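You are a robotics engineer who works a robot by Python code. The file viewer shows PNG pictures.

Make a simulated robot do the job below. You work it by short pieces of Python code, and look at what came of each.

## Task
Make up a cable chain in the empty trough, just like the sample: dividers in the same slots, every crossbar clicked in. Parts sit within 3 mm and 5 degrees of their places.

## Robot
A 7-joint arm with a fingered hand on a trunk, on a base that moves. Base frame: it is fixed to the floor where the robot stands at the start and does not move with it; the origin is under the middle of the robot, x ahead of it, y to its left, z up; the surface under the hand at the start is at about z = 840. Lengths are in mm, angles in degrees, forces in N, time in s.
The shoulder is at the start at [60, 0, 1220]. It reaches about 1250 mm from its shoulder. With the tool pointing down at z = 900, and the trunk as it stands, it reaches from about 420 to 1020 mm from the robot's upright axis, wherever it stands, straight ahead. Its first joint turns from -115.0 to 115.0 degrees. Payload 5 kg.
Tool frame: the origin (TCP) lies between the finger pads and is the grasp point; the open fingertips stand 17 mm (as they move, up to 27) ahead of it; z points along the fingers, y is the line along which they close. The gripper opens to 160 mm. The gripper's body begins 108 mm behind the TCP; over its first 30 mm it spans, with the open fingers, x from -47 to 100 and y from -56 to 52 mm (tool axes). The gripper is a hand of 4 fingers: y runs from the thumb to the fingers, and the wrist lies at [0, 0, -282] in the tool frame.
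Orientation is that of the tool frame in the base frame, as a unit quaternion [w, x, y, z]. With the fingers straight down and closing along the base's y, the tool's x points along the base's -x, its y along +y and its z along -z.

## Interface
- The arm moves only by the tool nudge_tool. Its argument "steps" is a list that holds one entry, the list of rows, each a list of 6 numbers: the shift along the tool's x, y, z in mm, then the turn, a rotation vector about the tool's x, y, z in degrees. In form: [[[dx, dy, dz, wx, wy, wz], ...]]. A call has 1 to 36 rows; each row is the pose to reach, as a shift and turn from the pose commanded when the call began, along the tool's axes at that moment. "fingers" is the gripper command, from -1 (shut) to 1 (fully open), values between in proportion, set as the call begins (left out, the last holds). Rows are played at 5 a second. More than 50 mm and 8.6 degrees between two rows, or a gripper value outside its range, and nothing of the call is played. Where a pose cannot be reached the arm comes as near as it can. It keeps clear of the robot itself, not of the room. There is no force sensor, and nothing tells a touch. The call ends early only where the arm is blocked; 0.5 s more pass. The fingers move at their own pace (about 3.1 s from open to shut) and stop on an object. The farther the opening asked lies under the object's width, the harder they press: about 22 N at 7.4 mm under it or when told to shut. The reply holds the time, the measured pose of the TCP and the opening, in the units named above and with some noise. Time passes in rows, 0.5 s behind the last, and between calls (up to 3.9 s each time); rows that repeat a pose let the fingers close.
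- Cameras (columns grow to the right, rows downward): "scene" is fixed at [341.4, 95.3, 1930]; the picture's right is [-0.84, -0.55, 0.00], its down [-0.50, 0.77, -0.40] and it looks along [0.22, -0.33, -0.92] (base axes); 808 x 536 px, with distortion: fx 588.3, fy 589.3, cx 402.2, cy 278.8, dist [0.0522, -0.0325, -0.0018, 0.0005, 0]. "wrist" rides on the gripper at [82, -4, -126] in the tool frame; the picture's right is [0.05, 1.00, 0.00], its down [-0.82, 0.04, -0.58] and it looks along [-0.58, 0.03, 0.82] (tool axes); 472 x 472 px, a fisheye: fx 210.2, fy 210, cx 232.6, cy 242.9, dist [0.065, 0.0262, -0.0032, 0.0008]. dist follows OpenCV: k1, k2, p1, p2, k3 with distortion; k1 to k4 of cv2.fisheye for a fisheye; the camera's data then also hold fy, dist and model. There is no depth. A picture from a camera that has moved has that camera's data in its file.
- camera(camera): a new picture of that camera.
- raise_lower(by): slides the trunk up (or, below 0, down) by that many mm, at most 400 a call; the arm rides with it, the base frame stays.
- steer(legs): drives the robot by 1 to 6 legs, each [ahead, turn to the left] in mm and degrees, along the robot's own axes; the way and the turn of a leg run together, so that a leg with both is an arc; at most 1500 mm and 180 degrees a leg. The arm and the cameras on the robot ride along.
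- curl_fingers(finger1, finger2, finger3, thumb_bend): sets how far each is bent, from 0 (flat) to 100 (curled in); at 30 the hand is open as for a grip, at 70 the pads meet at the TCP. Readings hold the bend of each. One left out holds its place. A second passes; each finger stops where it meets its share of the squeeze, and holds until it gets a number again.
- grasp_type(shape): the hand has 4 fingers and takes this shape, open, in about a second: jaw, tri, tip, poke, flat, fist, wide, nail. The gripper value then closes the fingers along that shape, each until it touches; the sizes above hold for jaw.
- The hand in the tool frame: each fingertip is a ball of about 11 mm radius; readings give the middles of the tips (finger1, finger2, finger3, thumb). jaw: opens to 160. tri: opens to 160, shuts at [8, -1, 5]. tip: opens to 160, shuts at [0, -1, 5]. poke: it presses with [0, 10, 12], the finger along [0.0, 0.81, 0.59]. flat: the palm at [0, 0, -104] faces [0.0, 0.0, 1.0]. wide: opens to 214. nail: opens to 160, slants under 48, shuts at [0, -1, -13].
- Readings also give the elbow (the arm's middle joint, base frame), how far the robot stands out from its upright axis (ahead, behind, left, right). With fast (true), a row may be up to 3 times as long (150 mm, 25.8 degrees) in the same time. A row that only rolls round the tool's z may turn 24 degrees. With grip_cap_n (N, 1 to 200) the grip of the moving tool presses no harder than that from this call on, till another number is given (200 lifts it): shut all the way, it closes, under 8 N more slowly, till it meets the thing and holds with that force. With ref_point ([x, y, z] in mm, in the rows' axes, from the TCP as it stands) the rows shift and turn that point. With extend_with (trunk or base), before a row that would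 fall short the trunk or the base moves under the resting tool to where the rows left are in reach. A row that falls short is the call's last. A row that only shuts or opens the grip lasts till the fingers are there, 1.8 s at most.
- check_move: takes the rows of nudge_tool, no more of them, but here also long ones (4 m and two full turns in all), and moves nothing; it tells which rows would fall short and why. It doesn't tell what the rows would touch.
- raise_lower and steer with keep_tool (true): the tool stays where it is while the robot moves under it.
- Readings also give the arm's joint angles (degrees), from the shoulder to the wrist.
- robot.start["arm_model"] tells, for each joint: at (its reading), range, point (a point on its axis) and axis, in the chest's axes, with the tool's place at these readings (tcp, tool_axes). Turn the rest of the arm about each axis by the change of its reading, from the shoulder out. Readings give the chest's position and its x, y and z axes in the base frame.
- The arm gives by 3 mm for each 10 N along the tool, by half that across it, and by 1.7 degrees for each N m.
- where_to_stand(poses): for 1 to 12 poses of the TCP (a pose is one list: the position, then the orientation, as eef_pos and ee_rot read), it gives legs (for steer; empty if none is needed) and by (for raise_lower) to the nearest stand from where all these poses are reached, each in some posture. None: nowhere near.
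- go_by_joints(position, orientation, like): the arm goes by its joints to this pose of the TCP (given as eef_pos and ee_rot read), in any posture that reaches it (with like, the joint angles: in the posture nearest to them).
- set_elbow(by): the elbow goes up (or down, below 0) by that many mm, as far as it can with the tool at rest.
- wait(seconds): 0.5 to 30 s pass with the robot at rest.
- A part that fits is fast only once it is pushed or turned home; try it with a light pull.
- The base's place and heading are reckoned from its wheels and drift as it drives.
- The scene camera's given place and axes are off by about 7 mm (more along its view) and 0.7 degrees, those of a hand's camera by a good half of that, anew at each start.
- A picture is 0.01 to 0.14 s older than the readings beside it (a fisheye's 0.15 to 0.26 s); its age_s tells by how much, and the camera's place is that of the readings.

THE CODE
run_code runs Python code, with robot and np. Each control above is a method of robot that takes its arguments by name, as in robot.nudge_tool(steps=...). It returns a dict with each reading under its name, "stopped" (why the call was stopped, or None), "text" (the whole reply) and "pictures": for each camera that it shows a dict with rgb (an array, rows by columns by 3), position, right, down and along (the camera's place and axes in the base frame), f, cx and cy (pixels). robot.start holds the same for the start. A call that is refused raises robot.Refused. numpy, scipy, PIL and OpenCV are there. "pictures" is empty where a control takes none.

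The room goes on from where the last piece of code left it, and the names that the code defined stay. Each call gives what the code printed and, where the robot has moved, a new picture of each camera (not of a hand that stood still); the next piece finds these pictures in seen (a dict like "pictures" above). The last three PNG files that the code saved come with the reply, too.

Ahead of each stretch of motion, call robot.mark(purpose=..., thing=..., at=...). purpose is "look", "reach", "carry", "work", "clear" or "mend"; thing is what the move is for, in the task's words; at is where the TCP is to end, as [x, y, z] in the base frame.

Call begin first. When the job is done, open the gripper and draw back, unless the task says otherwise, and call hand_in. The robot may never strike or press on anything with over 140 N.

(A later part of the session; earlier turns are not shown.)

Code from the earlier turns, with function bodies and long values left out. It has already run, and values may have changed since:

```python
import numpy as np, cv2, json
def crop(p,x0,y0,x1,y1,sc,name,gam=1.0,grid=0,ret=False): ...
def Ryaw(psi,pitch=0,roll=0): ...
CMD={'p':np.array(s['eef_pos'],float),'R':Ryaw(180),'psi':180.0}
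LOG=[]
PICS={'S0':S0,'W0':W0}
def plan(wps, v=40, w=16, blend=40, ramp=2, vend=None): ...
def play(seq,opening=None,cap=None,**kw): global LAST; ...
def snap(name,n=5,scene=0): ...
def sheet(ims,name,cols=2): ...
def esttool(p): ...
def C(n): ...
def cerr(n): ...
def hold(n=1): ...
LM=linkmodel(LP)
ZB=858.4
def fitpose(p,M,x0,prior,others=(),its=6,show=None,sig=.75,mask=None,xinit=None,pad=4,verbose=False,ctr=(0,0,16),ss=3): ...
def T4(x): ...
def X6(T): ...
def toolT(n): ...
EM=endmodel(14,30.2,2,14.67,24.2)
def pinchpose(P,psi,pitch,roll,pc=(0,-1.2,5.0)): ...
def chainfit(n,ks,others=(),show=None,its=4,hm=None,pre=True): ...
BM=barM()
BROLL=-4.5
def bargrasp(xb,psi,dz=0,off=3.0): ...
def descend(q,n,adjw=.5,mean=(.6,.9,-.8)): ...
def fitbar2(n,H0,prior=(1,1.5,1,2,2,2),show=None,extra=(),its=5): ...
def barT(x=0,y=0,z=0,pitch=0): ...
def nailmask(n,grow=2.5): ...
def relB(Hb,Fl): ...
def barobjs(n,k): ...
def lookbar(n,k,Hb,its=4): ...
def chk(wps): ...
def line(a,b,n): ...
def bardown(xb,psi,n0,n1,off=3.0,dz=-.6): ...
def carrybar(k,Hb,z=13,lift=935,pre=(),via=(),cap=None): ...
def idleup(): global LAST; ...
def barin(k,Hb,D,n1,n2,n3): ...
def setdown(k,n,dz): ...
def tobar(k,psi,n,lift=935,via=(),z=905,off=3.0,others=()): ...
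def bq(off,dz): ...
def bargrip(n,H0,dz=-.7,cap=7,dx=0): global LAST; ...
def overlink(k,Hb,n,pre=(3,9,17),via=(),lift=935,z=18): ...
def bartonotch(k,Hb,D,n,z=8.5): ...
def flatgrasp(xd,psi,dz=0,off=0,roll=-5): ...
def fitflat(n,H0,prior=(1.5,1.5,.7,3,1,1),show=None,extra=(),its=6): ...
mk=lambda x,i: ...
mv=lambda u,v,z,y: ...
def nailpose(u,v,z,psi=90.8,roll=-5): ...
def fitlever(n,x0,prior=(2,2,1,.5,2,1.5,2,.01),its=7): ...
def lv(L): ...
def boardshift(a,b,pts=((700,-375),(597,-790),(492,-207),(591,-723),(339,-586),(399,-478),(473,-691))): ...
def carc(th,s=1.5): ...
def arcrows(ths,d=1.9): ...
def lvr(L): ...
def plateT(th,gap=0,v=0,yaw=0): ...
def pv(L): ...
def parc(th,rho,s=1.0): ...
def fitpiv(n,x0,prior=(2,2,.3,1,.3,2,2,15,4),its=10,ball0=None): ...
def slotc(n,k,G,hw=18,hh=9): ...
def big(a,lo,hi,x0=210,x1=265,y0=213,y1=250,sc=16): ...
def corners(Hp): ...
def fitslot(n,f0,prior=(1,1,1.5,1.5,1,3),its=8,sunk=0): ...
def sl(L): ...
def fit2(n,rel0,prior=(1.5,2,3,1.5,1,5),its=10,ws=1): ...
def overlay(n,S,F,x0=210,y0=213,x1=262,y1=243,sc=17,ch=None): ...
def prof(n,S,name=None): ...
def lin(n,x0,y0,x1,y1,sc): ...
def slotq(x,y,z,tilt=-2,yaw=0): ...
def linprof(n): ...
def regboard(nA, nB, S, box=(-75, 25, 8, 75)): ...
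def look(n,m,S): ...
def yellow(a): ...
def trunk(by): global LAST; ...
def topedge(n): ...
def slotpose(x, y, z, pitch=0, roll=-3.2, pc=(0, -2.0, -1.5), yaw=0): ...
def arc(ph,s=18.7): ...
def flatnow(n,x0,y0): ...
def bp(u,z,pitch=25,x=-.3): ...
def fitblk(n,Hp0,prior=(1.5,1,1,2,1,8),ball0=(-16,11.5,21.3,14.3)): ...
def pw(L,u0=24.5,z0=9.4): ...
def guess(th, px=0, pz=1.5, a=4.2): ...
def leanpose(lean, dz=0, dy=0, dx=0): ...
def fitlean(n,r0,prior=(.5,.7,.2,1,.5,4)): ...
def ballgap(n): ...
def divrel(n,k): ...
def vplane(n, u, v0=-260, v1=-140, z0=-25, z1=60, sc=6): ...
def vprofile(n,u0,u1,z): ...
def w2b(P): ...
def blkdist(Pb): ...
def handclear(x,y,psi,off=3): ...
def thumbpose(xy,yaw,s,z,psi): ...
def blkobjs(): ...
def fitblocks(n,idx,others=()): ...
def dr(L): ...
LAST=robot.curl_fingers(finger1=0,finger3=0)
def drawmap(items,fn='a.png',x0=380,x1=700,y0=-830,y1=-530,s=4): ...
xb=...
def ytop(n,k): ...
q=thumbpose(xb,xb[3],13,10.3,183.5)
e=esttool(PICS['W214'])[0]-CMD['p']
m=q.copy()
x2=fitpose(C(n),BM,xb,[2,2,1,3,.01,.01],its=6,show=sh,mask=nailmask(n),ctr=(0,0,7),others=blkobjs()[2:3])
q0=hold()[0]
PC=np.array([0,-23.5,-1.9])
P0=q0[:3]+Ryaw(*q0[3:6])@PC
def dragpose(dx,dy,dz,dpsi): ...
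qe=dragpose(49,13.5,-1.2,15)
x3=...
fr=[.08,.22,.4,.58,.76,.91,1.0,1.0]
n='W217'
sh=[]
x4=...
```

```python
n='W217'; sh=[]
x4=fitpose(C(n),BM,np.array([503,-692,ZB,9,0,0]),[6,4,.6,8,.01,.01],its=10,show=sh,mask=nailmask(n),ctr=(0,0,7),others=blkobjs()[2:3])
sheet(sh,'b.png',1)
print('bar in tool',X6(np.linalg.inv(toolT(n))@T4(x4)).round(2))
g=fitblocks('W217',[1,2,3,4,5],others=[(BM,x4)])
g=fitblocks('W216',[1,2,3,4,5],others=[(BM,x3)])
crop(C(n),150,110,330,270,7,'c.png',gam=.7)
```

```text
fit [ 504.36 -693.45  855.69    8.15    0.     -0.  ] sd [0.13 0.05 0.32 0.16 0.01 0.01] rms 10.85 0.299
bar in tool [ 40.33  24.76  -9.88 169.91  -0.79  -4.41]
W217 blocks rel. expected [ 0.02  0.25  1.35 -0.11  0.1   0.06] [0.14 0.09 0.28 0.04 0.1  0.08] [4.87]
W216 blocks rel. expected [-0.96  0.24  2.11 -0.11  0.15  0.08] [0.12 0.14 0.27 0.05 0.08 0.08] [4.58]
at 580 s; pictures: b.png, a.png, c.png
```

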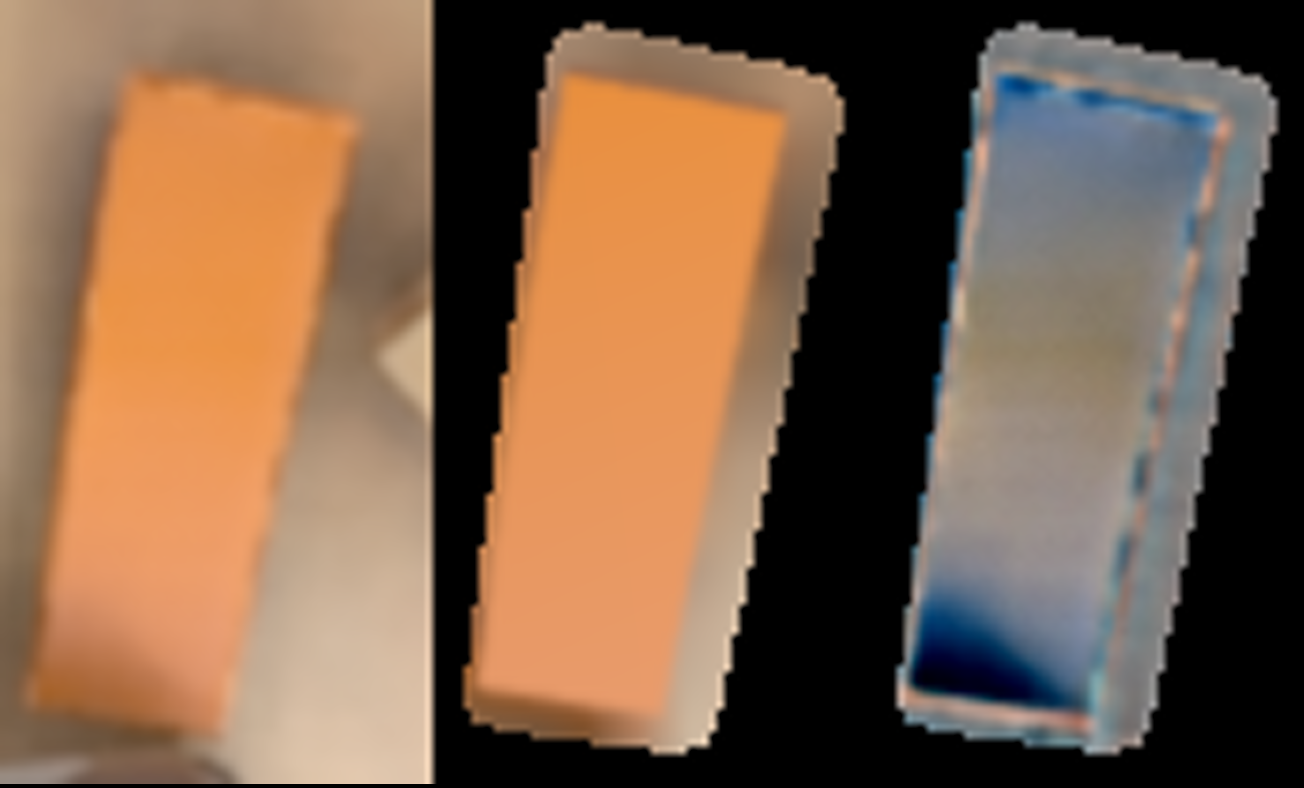

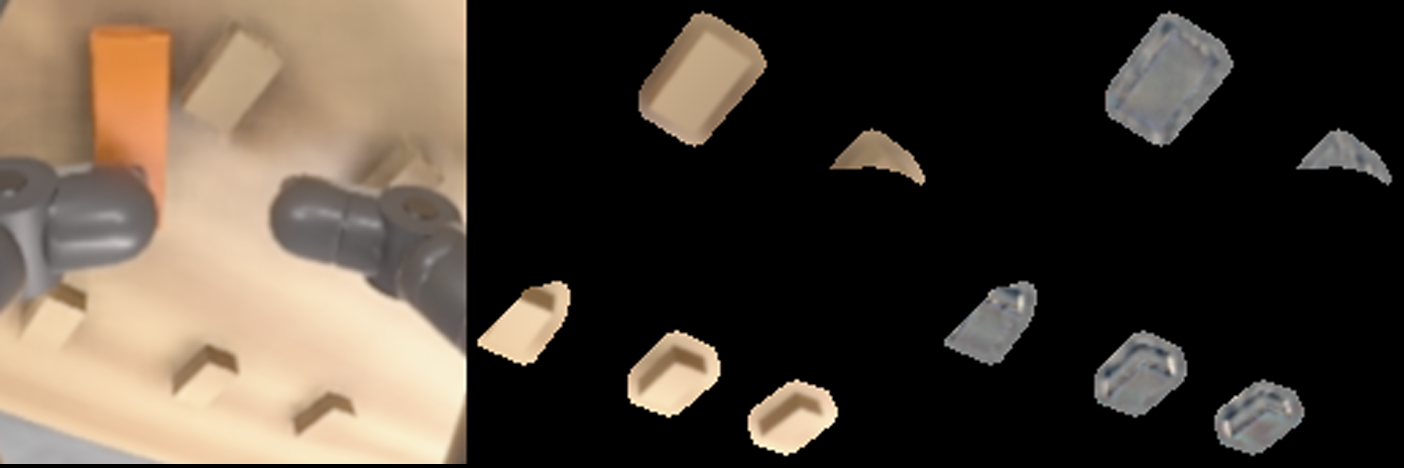

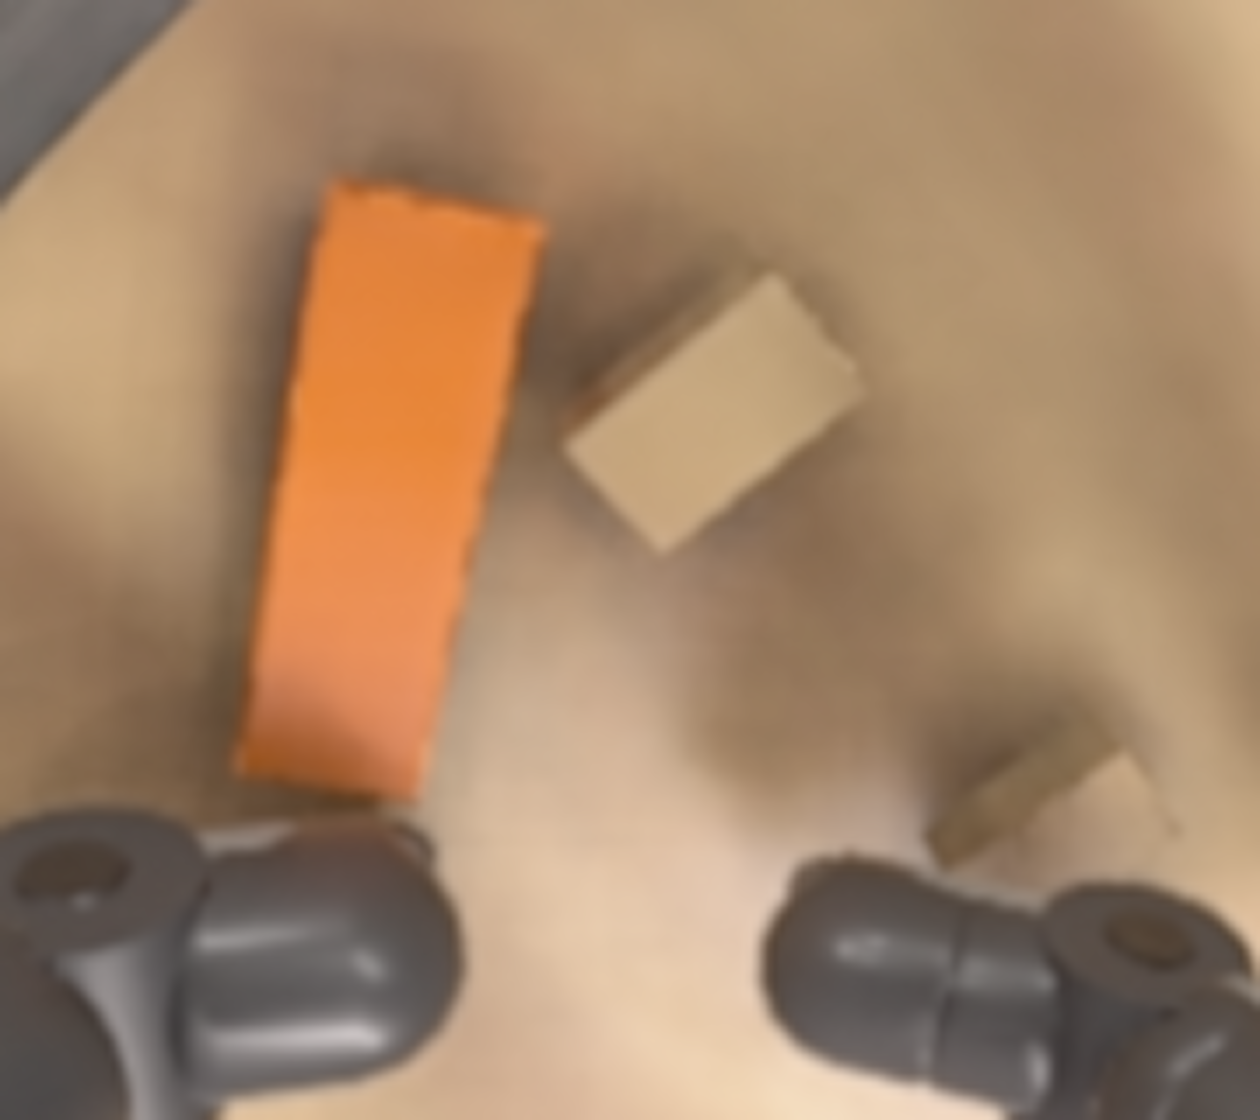

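```python
X0,Y0=504.6,-692.8
for psi in (188,192,196):
    print('psi',psi,'here',[np.round(handclear(X0,Y0,psi,off),1).tolist() for off in (3,-3,-8,-14)])
for psi in (188,191,194):
    print('psi',psi)
    for dy in (12,8,4,0,-4,-8,-12):
        print('%3d'%dy,' | '.join('%4.0f %4.0f %4.0f %4.0f'%handclear(X0+dx,Y0+dy,psi) for dx in (8,12,16,20,24,28)))
```

```text
psi 188 here [[32.3, -10.5, 8.9, 5.3], [31.8, -7.0, 3.0, 8.9], [31.3, -2.0, -1.9, 11.9], [25.3, 4.0, -6.8, 15.4]]
psi 192 here [[32.7, -10.5, 10.6, 7.3], [32.4, -8.7, 11.5, 11.2], [28.9, -3.7, 6.5, 14.5], [22.9, 2.3, 0.5, 18.4]]
psi 196 here [[33.1, -10.5, 12.2, 9.7], [31.4, -10.4, 12.4, 13.9], [26.4, -5.5, 13.7, 17.4], [20.4, 0.5, 9.4, 21.6]]
psi 188
 12   21   -0   -1   20 |   22    3   -5   22 |   24    6   -8   23 |   21    9  -10   25 |   17    8  -10   27 |   13    8  -10   29
  8   25   -3    0   16 |   26    0   -3   18 |   25    4   -7   20 |   21    8  -10   22 |   17   12  -10   24 |   13   12  -10   26
  4   29   -5    0   13 |   30   -1   -4   15 |   26    3   -8   16 |   22    7  -10   18 |   18   11  -10   20 |   14   15  -10   22
  0   33   -5    1    9 |   30   -1   -2   11 |   26    3   -4   13 |   22    7   -6   15 |   19   11   -8   17 |   15   15  -10   19
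 -4   35   -6    4    6 |   31   -2    1    8 |   27    2   -1    9 |   23    6   -3   11 |   19   10   -5   13 |   15   14   -7   15
 -8   35   -6    7    2 |   31   -2    5    4 |   28    2    3    6 |   24    6    1    8 |   20   10   -1   10 |   16   14   -3   12
-12   36   -7    4   -1 |   32   -3    6    0 |   28    1    6    2 |   24    5    4    4 |   20    9    2    6 |   16   13    0    8
psi 191
 12   22   -1    5   21 |   24    2    1   23 |   23    5   -3   25 |   19    8   -6   27 |   15    9   -9   29 |   11    9  -10   31
  8   26   -4    6   18 |   27   -1    3   20 |   23    3   -1   21 |   19    7   -4   23 |   15   11   -8   25 |   12   13  -10   27
  4   30   -6    7   14 |   28   -2    3   16 |   24    2   -1   18 |   20    6   -5   20 |   16   10   -9   22 |   12   14  -10   24
  0   33   -6    8   11 |   29   -3    4   13 |   25    1    0   14 |   21    5   -3   16 |   17    9   -5   18 |   13   13   -7   20
 -4   33   -7    9    7 |   30   -3    6    9 |   26    1    3   11 |   22    5    0   13 |   18    8   -2   15 |   14   12   -4   17
 -8   34   -8    5    4 |   30   -4    7    6 |   26   -0    6    7 |   22    4    4    9 |   18    8    2   11 |   15   12   -0   13
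-12   35   -8    2    0 |   31   -4    4    2 |   27   -0    6    4 |   23    4    7    6 |   19    8    5    8 |   15   11    3   10
psi 194
 12   23   -2   11   23 |   24    1    7   25 |   20    4    3   27 |   16    7   -1   29 |   12   10   -4   30 |    9    9   -8   32
  8   27   -5   12   19 |   25   -2    8   21 |   21    2    5   23 |   17    6    1   25 |   13   10   -2   27 |   10   13   -6   29
  4   30   -7   13   16 |   26   -3   10   18 |   22    1    6   20 |   18    5    2   22 |   14    9   -2   23 |   11   13   -6   25
  0   31   -8   11   12 |   27   -4   10   14 |   23   -0    6   16 |   19    4    3   18 |   15    8   -1   20 |   12   12   -4   22
 -4   32   -9    7    9 |   28   -5    8   11 |   24   -1    8   13 |   20    3    5   15 |   16    7    2   16 |   12   11   -0   18
 -8   33  -10    3    5 |   29   -6    5    7 |   25   -2    7    9 |   21    2    7   11 |   17    6    5   13 |   13   10    3   15
-12   34  -10   -1    2 |   30   -6    1    4 |   26   -2    3    6 |   22    2    5    7 |   18    6    7    9 |   14   10    7   11
at 580 s; pictures: none, as the robot has not moved
```

```python
for q,r in LOG[-18:]:
    if 540<r['time']<548 or r['time']>574: print(round(r['time'],1),q[:4].round(1),np.round(np.array(r['eef_pos'])-q[:3],1),r['bend'],r['fingertips'][3] if isinstance(r['fingertips'],list) else r['fingertips'],r['opening'])
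sheet([crop(C(n),130,205,250,285,9,None,gam=.6,ret=True) for n in ('W215','W216','W217')],'a.png',2)
```

```text
540.8 [ 623.4 -734.6  894.6   98.6] [ 0.3  2.6 -1.3] [1.0, 68.0, 2.0, 53.0] [0.1, -27.1, -12.9] 28.6
542.4 [ 621.1 -737.3  869.9   97. ] [-0.4  1.1 -0.3] [1.0, 68.0, 2.0, 53.0] [0.1, -27.1, -12.9] 28.5
543.9 [ 622.1 -745.3  868.3   97. ] [0.3 0.9 1.6] [1.0, 68.0, 2.0, 54.0] [-0.4, -26.5, -13.8] 28.6
545.2 [ 624.  -761.1  868.7   97. ] [ 1.3 -0.5  0.9] [1.0, 68.0, 2.0, 53.0] [-0.2, -26.3, -14.6] 28.6
546.8 [ 599.8 -748.1  877.    96.4] [ 1.1  2.3 -1.7] [1.0, 68.0, 2.0, 53.0] [-0.2, -26.3, -14.6] 28.6
574.1 [ 490.3 -671.   894.6  184. ] [-1.3  1.1 -1. ] [2.0, 68.0, 1.0, 53.0] [0.8, -27.6, -13.3] 28.3
575.4 [ 491.9 -670.5  870.   183.5] [-0.5  0.8 -1.4] [2.0, 68.0, 1.0, 53.0] [0.8, -27.6, -13.3] 28.3
577.5 [ 515.9 -671.   868.8  183.5] [-1.   0.5  1.5] [2.0, 68.0, 1.0, 54.0] [-0.2, -25.4, -14.1] 27.4
579.5 [ 534.9 -658.8  869.   198.5] [ 0.8  0.3 -1.5] [2.0, 68.0, 1.0, 53.0] [-0.2, -26.8, -13.9] 28.3
at 580 s; pictures: none, as the robot has not moved
```

```python
xb=np.array([504.6,-692.9,ZB,8.2,0,0])
q=thumbpose(xb,xb[3],9,10.3,189); q[:2]-=np.array([-.3,.7]); q[2]=870.0
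d=np.array([np.cos(np.radians(3)),np.sin(np.radians(3)),0])
qe=q+np.r_[22.5*d+[0,0,-1.3],0,0,0]
robot.mark(purpose='mend',thing='crossbar',at=[round(float(v),1) for v in qe[:3]])
p=hold()[0]; a=p+(q-p)*.1; a[2]=876; b=q+(p-q)*.08; b[2]=876
seq=plan([a,b,q+[0,0,1,0,0,0]],v=9,w=4,blend=4,ramp=1)
seq+=[q,q+[0,0,-.8,0,0,0],q+np.r_[.5*d+[0,0,-1.3],0,0,0]]+[q+np.r_[s*d+[0,0,-1.3],0,0,0] for s in (3,7,12,17,21,22.5)]
print(len(seq)); play(seq)
n='W218'; snap(n,8); cerr(n); sh=[]
Ti=np.linalg.inv(toolT(n))
cands=[fitpose(C(n),BM,xb+np.r_[s*d,0,0,0],[5,3,.6,6,.01,.01],its=7,mask=nailmask(n),ctr=(0,0,7),others=blkobjs()[2:3]) for s in (22,)]
x5=cands[0]; print('bar in tool',X6(Ti@T4(x5)).round(2))
crop(C(n),150,110,330,270,7,'a.png',gam=.7)
```

```text
14
t 582.6 pos [532.8, -667.3, 869.3] cmd [ 532.6 -667.9  868.7] psi 189.0 err [0.2 0.6 0.6] roterr [ 0.36  0.03 -0.18] open 28.3 stopped None
   tips [[30.4, 124.0, -15.5], [-0.2, 24.1, -11.6], [-30.2, 124.9, -14.2], [-0.2, -26.8, -13.9]] J [63.4, 62.5, 14.8, 69.2, -14.1, 53.8, -146.3] chestz 1218.3
W218 est-cmd [0.83 0.96 0.18] cam [ 1.5  1.4 -0.2] read [0.2 0.6 0.6] rot(world) [-0.34 -0.11  0.14]
fit [ 527.39 -692.4   858.23    9.02   -0.     -0.  ] sd [0.2  0.12 0.5  0.36 0.01 0.01] rms 11.02 0.378
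bar in tool [ 10.02  24.93  -8.86 179.88   0.04  -4.15]
at 583 s; pictures: scene, wrist, a.png
```

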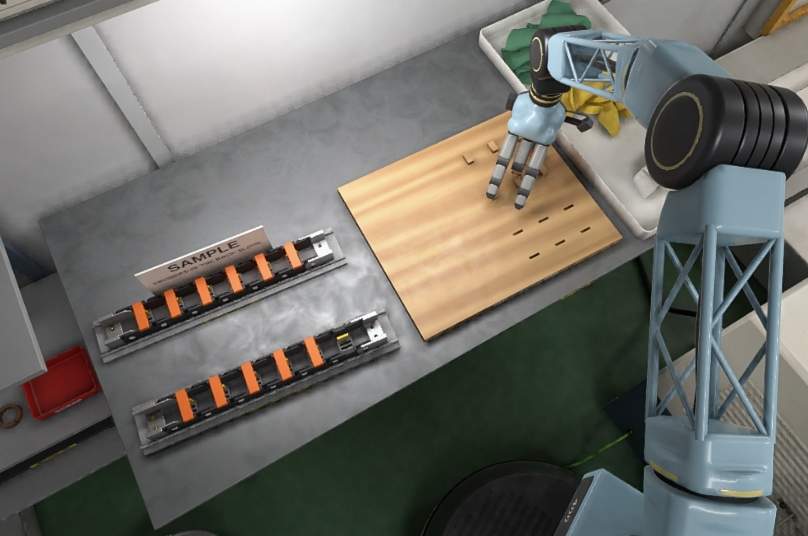

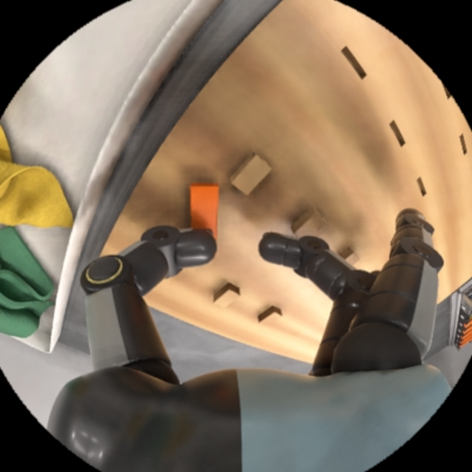

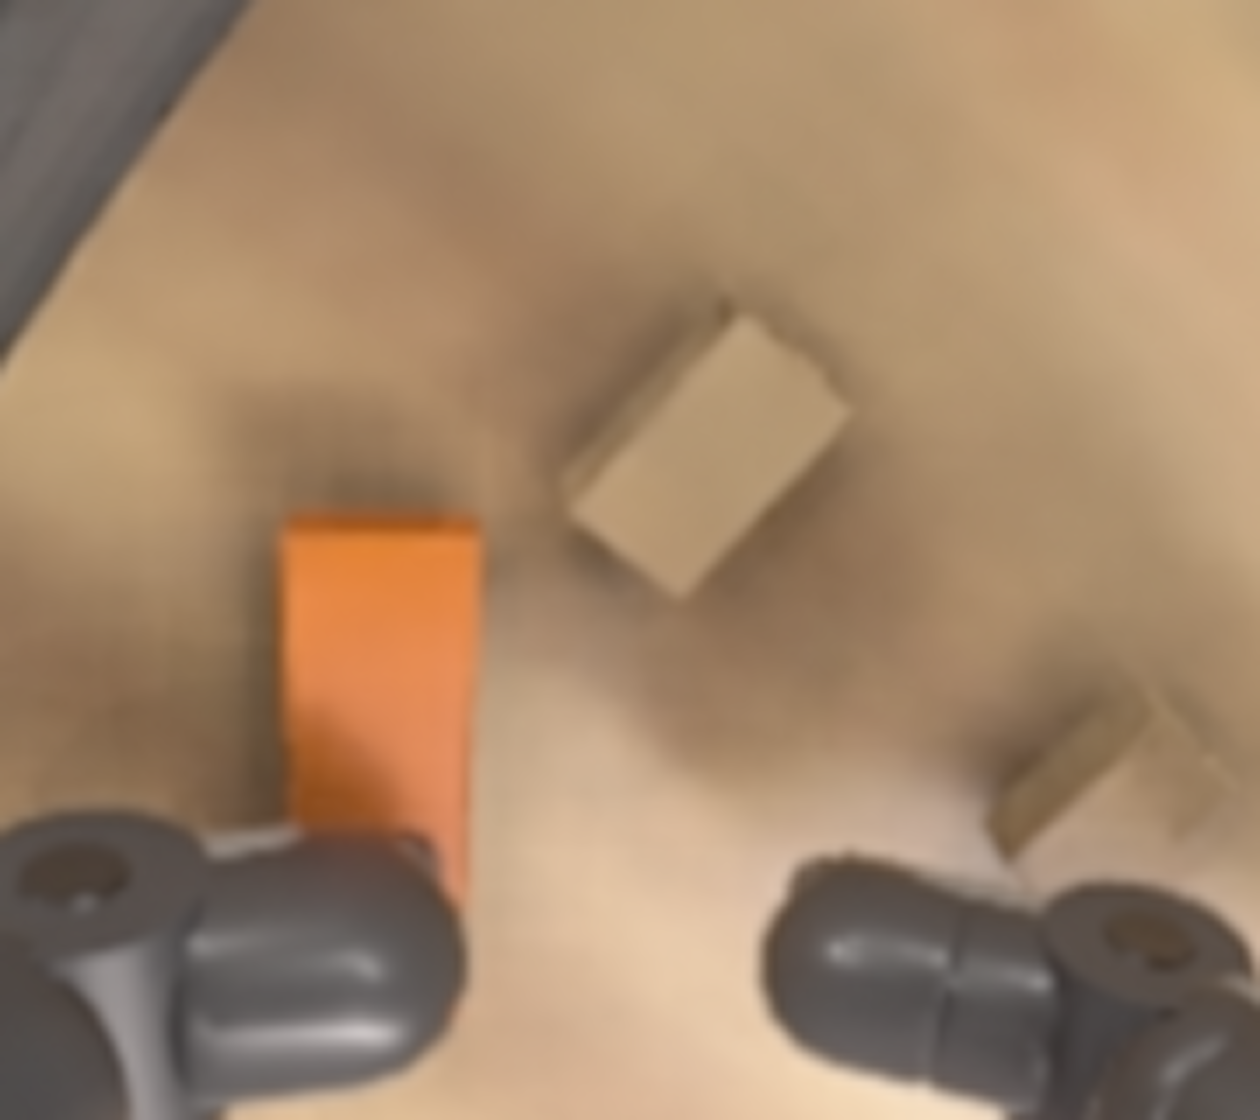

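```python
for psi in (189,192,194,195,196): print(psi,np.round(handclear(x5[0],x5[1],psi),1))
PS=194.5; xe=x5*[1,1,0,1,0,0]+[0,0,ZB,0,0,0]
q=bargrasp(xe,PS,0,3); robot.mark(purpose='reach',thing='crossbar',at=[round(float(v),1) for v in q[:3]])
h=q.copy(); h[2]=877; h[:2]-=[.5,1.0]; p=hold()[0]; a=p+(h-p)*.08; a[2]=877.5
play(plan([a,h],v=9,w=3,blend=4,ramp=1)+[h])
n='W219'; snap(n,8); cerr(n); sh=[]
x6=fitpose(C(n),BM,xe,[3,3,.01,4,.01,.01],its=7,show=sh,mask=nailmask(n),ctr=(0,0,7)); sheet(sh,'b.png',1)
print(np.round(handclear(x6[0],x6[1],PS),1))
g=fitblocks(n,[0,1,2,3,4,5],others=[(BM,x6)])
```

```text
189 [19.1  9.1 -7.  17. ]
192 [17.6  7.7 -3.8 18.6]
194 [16.5  6.6 -0.1 19.7]
195 [16.   6.1  1.9 20.3]
196 [15.4  5.5  4.  20.9]
t 584.4 pos [524.7, -694.1, 877.7] cmd [ 523.9 -693.8  877. ] psi 194.5 err [ 0.8 -0.3  0.7] roterr [ 0.12 -0.1   0.  ] open 28.3 stopped None
   tips [[30.4, 124.0, -15.5], [-0.2, 24.1, -11.6], [-30.2, 124.9, -14.2], [-0.4, -26.7, -13.4]] J [64.9, 64.1, 16.0, 64.7, -15.4, 57.4, -152.7] chestz 1218.3
W219 est-cmd [0.49 0.62 0.66] cam [0.2 1.5 0.6] read [ 0.8 -0.3  0.7] rot(world) [-0.08 -0.12 -0.06]
fit [ 526.87 -692.49  858.4     8.78   -0.     -0.  ] sd [0.16 0.1  0.01 0.3  0.01 0.01] rms 9.3 0.346
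[16.8  5.8  1.4 19.7]
W219 blocks rel. expected [-0.78  0.78  2.15  0.14  0.18  0.08] [0.21 0.13 0.28 0.06 0.1  0.08] [4.32]
at 584 s; pictures: scene, wrist, b.png, a.png
```

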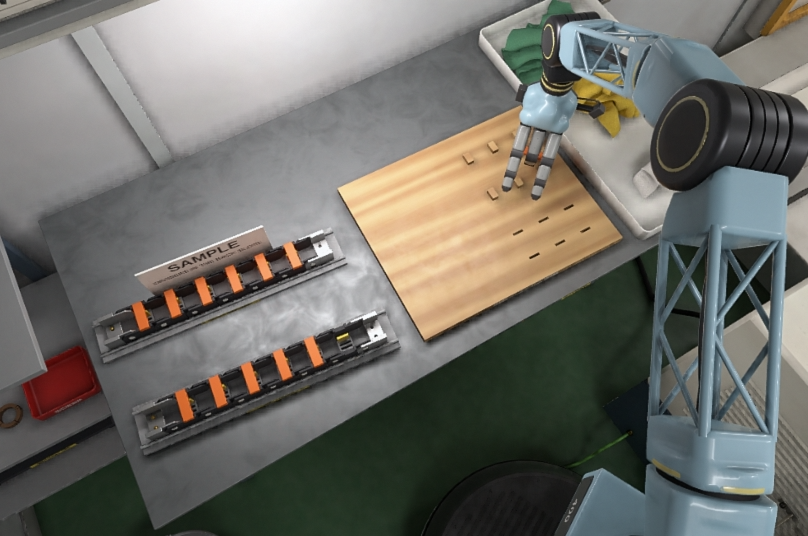

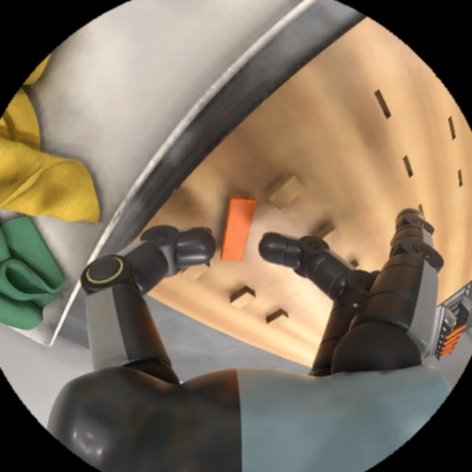

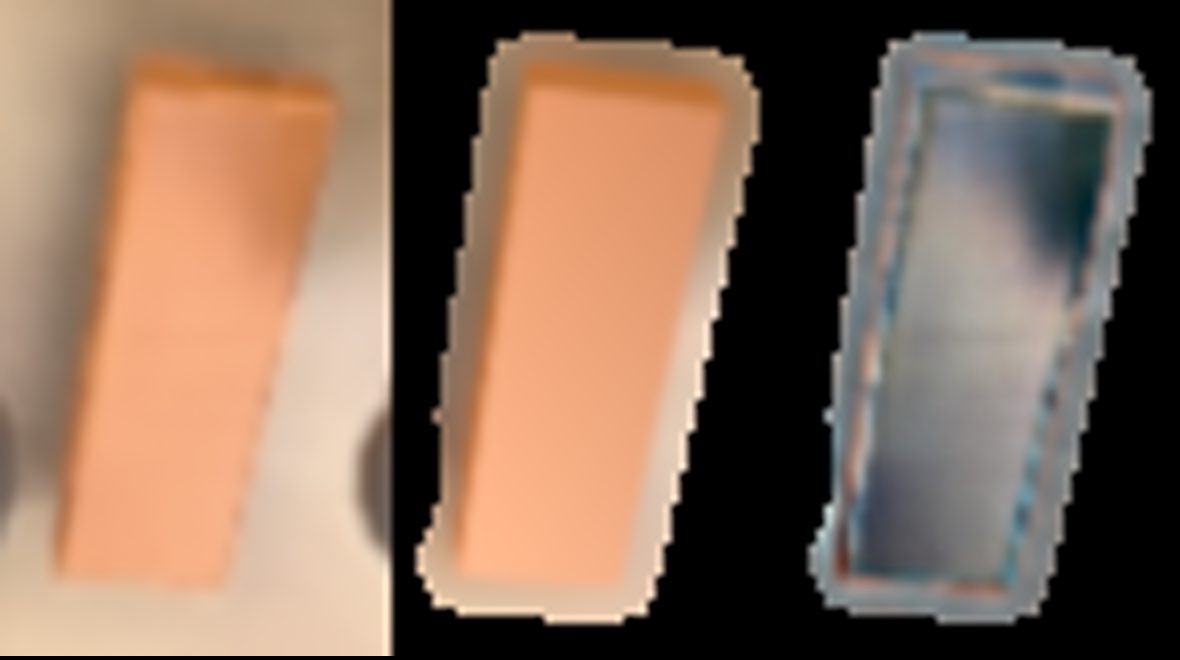

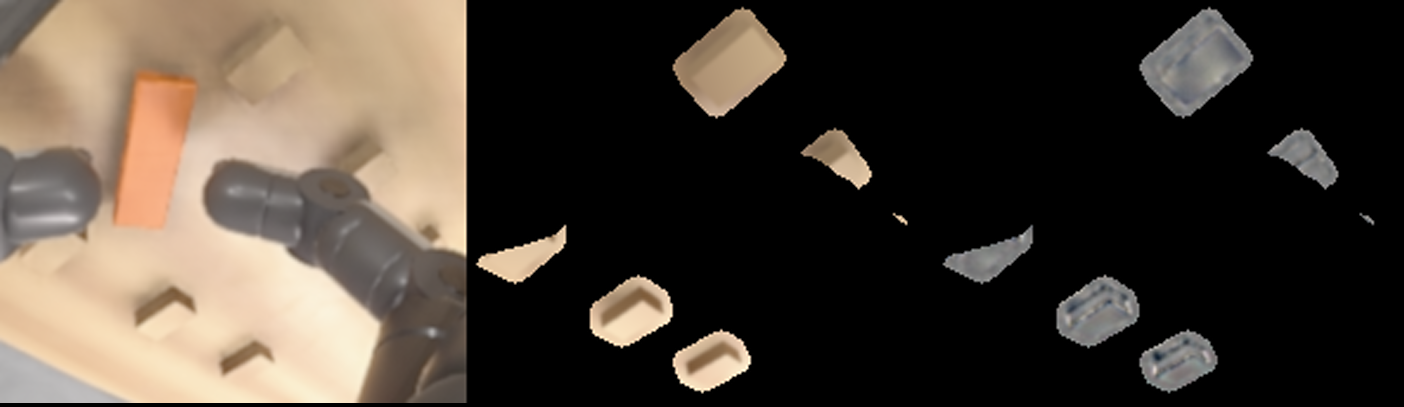

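```python
H=bardown(x6,PS,'W219','W220',off=3,dz=.5)
print(H)
```

```text
t 585.7 pos [524.2, -691.5, 859.2] cmd [ 523.1 -692.7  859.4] psi 194.5 err [ 1.1  1.2 -0.2] roterr [ 0.12 -0.1   0.  ] open 28.3 stopped None
   tips [[30.4, 124.0, -15.5], [-0.2, 24.1, -11.6], [-30.2, 124.9, -14.2], [0.6, -27.1, -13.7]] J [64.8, 65.2, 15.8, 64.9, -15.6, 56.0, -152.5] chestz 1218.3
W220 est-cmd [ 0.78  1.71 -0.34] cam [ 0.4  2.2 -0.5] read [ 1.1  1.2 -0.2] rot(world) [-0.07 -0.15 -0.07]
expected [-2.54  2.22 -0.49 -5.64  0.3   4.39]
W220 bar [-3.07  2.4  -1.34 -6.4   0.43  4.62] [0.25 0.07 0.38 0.18 0.25 0.29] balls [-24.1  11.6  27.1  13.7] [4.93]
[-3.07237984  2.40491669 -1.34053212 -6.39991606  0.42823469  4.6233207 ]
at 586 s; pictures: scene, wrist, a.png
```

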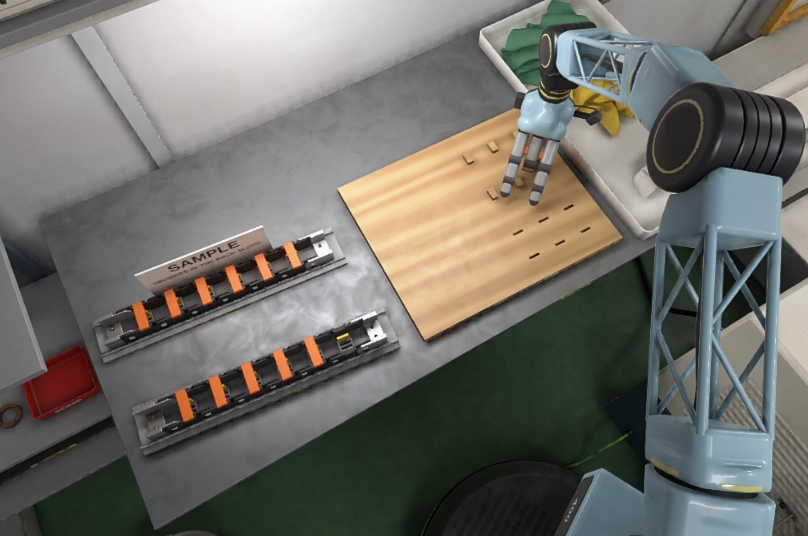

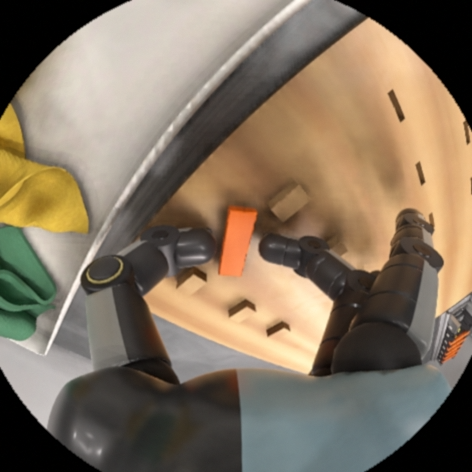

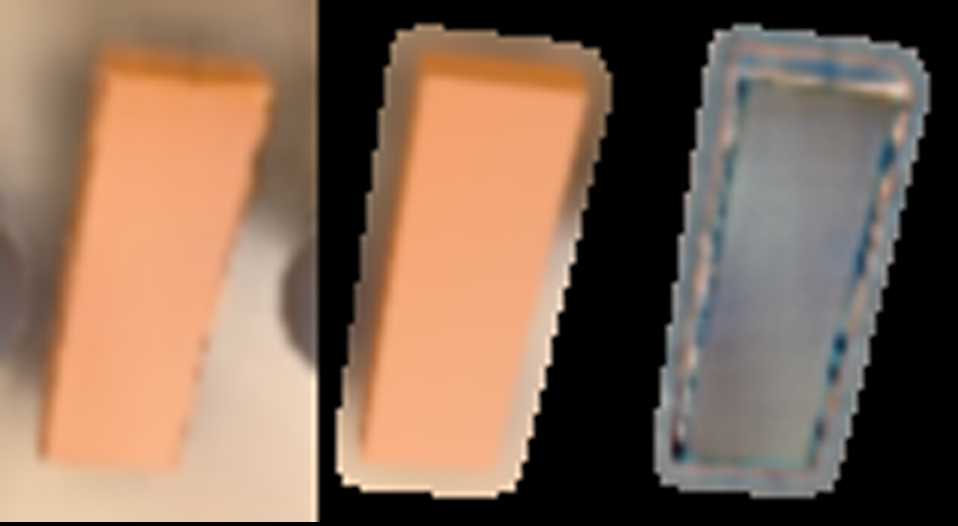

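```python
Hb=bargrip('W221',np.array([-3.0,3.4,0,-1,-.1,5.8]),dz=-.9)
print(Hb)
```

```text
t 587.6 pos [523.7, -692.3, 858.6] cmd [ 523.1 -692.7  858.5] psi 194.5 err [0.6 0.4 0.1] roterr [ 0.01 -0.11  0.  ] open 12.6 stopped None
   tips [[29.4, 105.7, -1.2], [-0.3, 15.9, -11.7], [-30.3, 105.3, -0.4], [-0.4, -20.9, -14.3]] J [64.8, 65.4, 15.8, 64.7, -15.6, 56.2, -152.6] chestz 1218.3
[17.0, 73.0, 17.0, 56.0]
[9.0, 73.0, 12.0, 56.0] [[30.0, 114.9, -6.3], [-0.3, 15.9, -11.7], [-29.6, 110.9, -4.0], [-0.4, -20.9, -14.3]]
W221 bar [-3.93  3.14 -0.91 -3.71  1.29  6.43] [0.36 0.18 0.44 0.19 0.59 1.  ] balls [-14.8  12.   19.6  15.1] [7.93]
[-3.93405063  3.14058549 -0.9124005  -3.70933482  1.29158163  6.4293159 ]
at 589 s; pictures: scene, wrist, a.png
```

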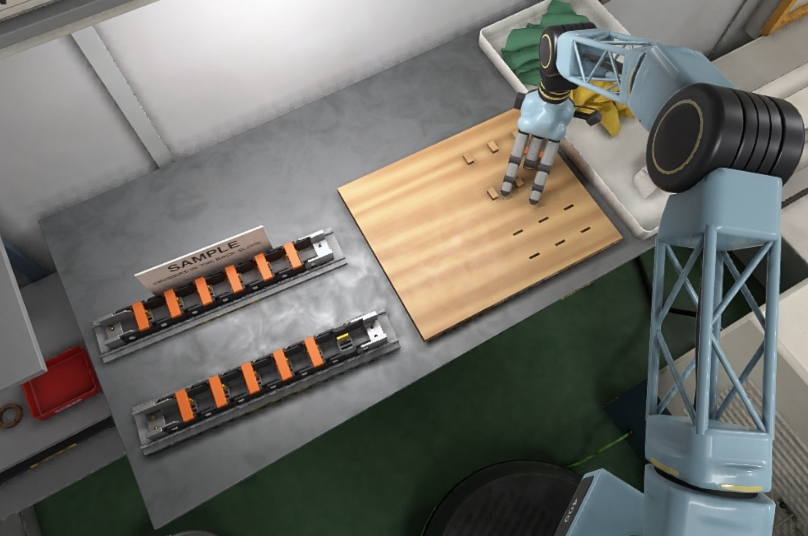

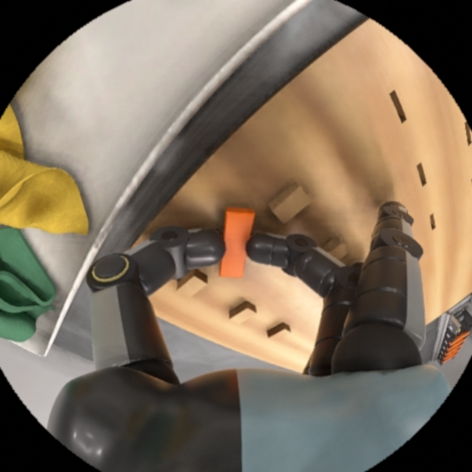

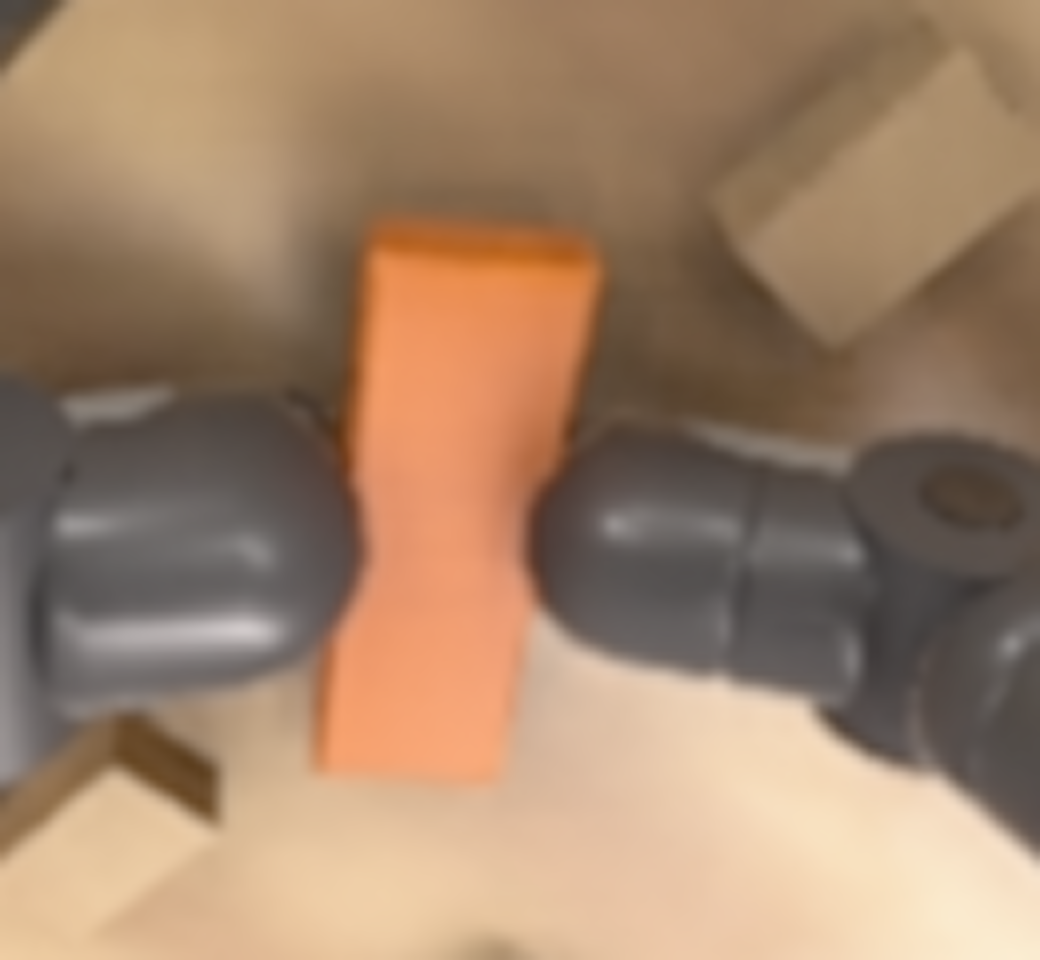

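```python
print('end bracket top',max(m['V'][:,2].max() for m in EM),'link top',max(m['V'][:,2].max() for m in LM))
k=6; n='W222'
carrybar(k,Hb,z=18,pre=(3,9,17),cap=200,lift=935); print(LAST['bend'])
snap(n,8); cerr(n); sh=[]
o=chainfit(n,(k,),others=[(BM,Hb)]+barobjs(n,k),hm=nailmask(n),show=sh)
Hb=fitbar2(n,Hb,extra=[(LM,o[k])],show=sh); D=relB(Hb,o[k]); sheet(sh,'a.png',1)
```

```text
end bracket top 33.0 link top 33.01620102450633
t 593.9 pos [615.7, -120.1, 892.0] cmd [ 615.9 -122.3  893.4] psi 150.5 err [-0.2  2.2 -1.4] roterr [ 0.07 -0.07 -0.34] open 133.5 stopped None
   tips [[29.8, 125.4, -14.6], [-0.3, 15.9, -11.7], [-29.6, 111.8, -4.3], [-0.4, -20.9, -14.3]] J [22.3, 38.8, 8.3, 119.2, 3.1, 20.8, -79.5] chestz 1219.1
[1.0, 73.0, 11.0, 57.0]
W222 est-cmd [ 0.06  2.69 -1.18] cam [ 0.3  3.1 -1. ] read [-0.2  2.2 -1.4] rot(world) [-0.15 -0.07  0.31]
W222 common shift [-0.85  1.14 -0.08] [8.43]
fit [ -5.31   8.85 -40.98 -94.1    6.5   -0.24] sd [0.25 0.16 0.4  0.21 0.18 0.16] rms 6.19 0.175
   link 6 rel. to common [ 0.31  0.09 -0.21  0.07  0.1   0.08]
W222 bar [-3.36  3.72 -0.91 -3.37  0.08  8.87] [0.23 0.11 0.32 0.13 0.3  0.71] balls [-14.8  13.6  19.6  15.1] [7.7]
bar rel. to its seat (along chain, across, up, yaw, pitch, roll) [ 0.41  2.15 17.83  0.71 -0.08  2.37]
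at 594 s; pictures: scene, wrist, a.png
```

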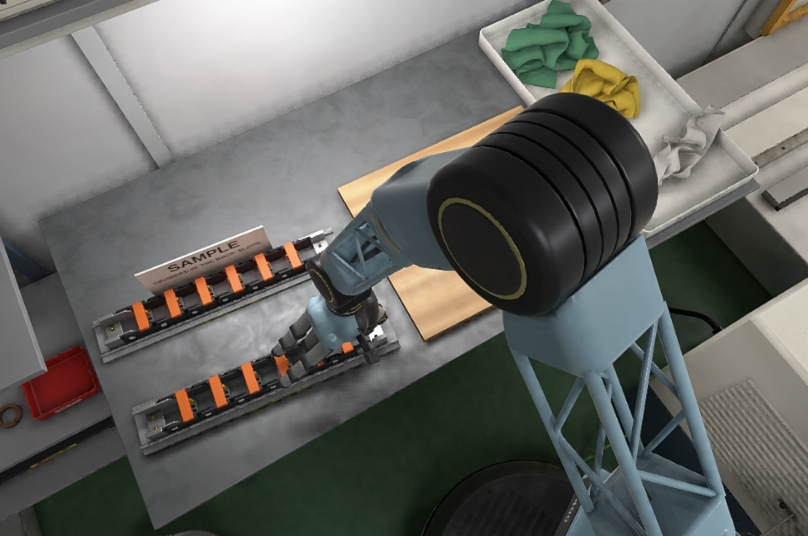

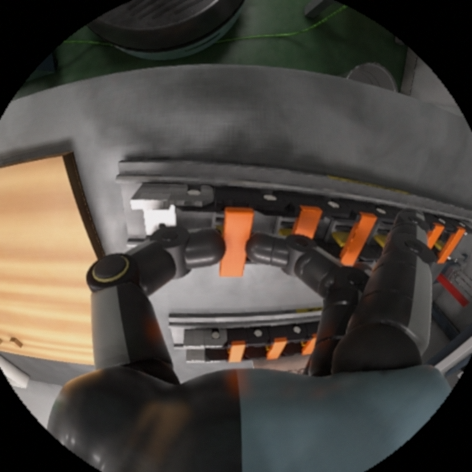

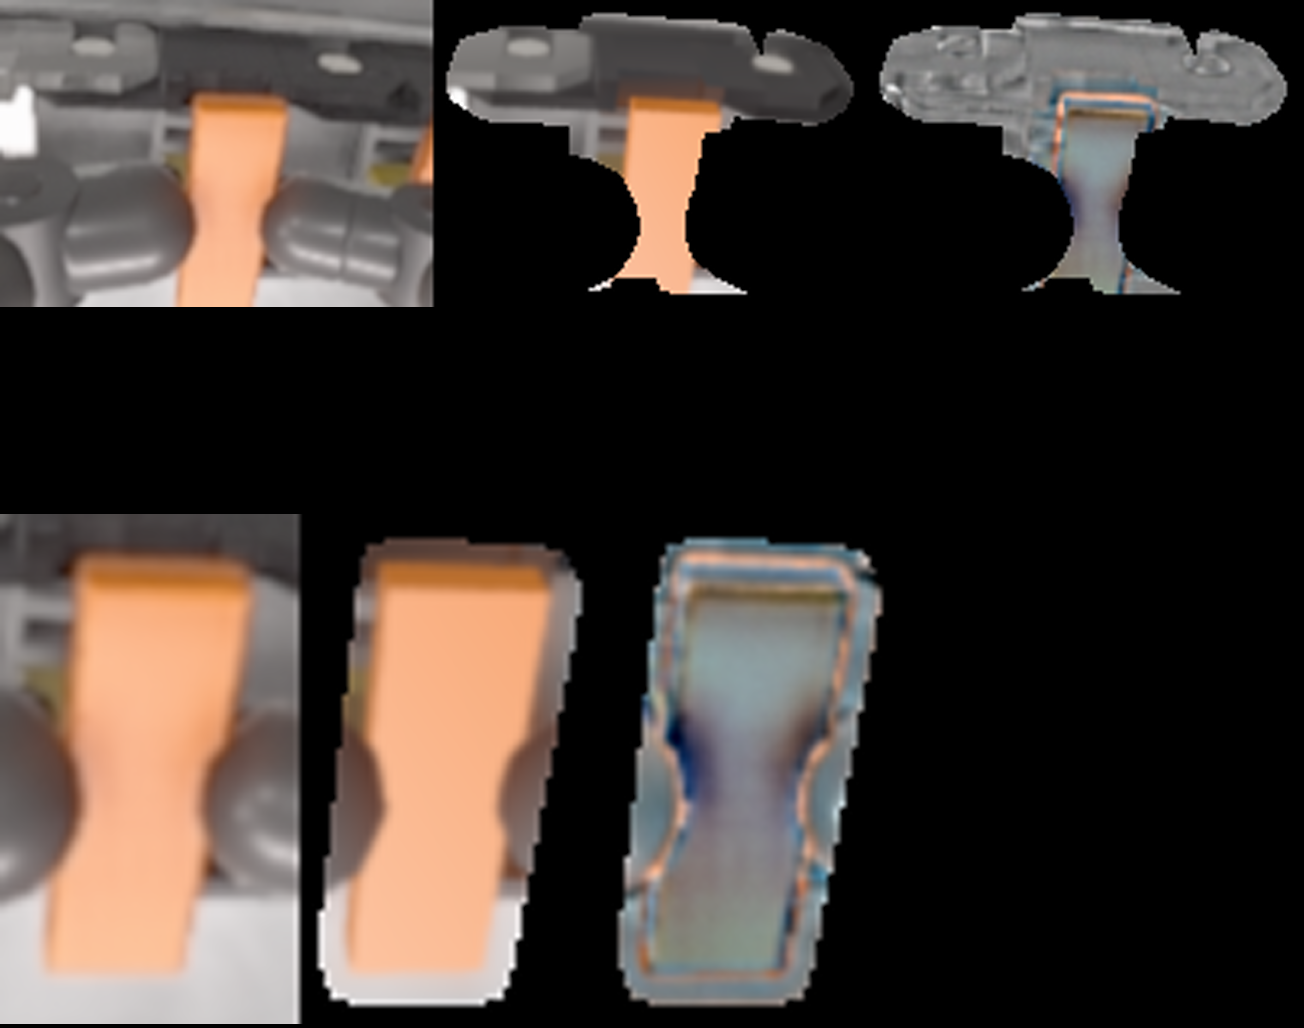

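```python
Hb,o,D=bartonotch(6,Hb,D,'W223')
```

```text
t 595.4 pos [617.0, -123.4, 883.2] cmd [ 617.7 -124.   884. ] psi 150.1 err [-0.7  0.6 -0.8] roterr [-0.07 -0.14 -0.18] open 133.5 stopped None
   tips [[29.8, 125.4, -14.6], [-0.3, 15.9, -11.7], [-29.6, 111.8, -4.3], [-0.4, -20.9, -14.3]] J [22.4, 39.9, 8.2, 118.7, 3.1, 20.1, -79.4] chestz 1219.1
[1.0, 73.0, 11.0, 57.0]
W223 est-cmd [-0.74  1.04 -1.2 ] cam [-0.8  1.5 -1.6] read [-0.7  0.6 -0.8] rot(world) [-0.04 -0.15  0.13]
W223 common shift [-0.22  1.97 -0.21] [8.97]
fit [ -2.22   6.36 -32.16 -93.38   6.5   -0.19] sd [0.2  0.12 0.29 0.14 0.17 0.15] rms 6.9 0.19
   link 6 rel. to common [ 0.27  0.04 -0.29  0.19 -0.04  0.05]
W223 bar [-2.88  3.92 -0.55 -3.39 -0.53 10.06] [0.23 0.1  0.31 0.12 0.32 0.64] balls [-14.8  13.6  19.6  14.7] [7.04]
bar rel. to its seat (along chain, across, up, yaw, pitch, roll) [-1.11 -0.62  9.13  0.05 -0.72  3.56]
at 595 s; pictures: scene, wrist, a.png
```

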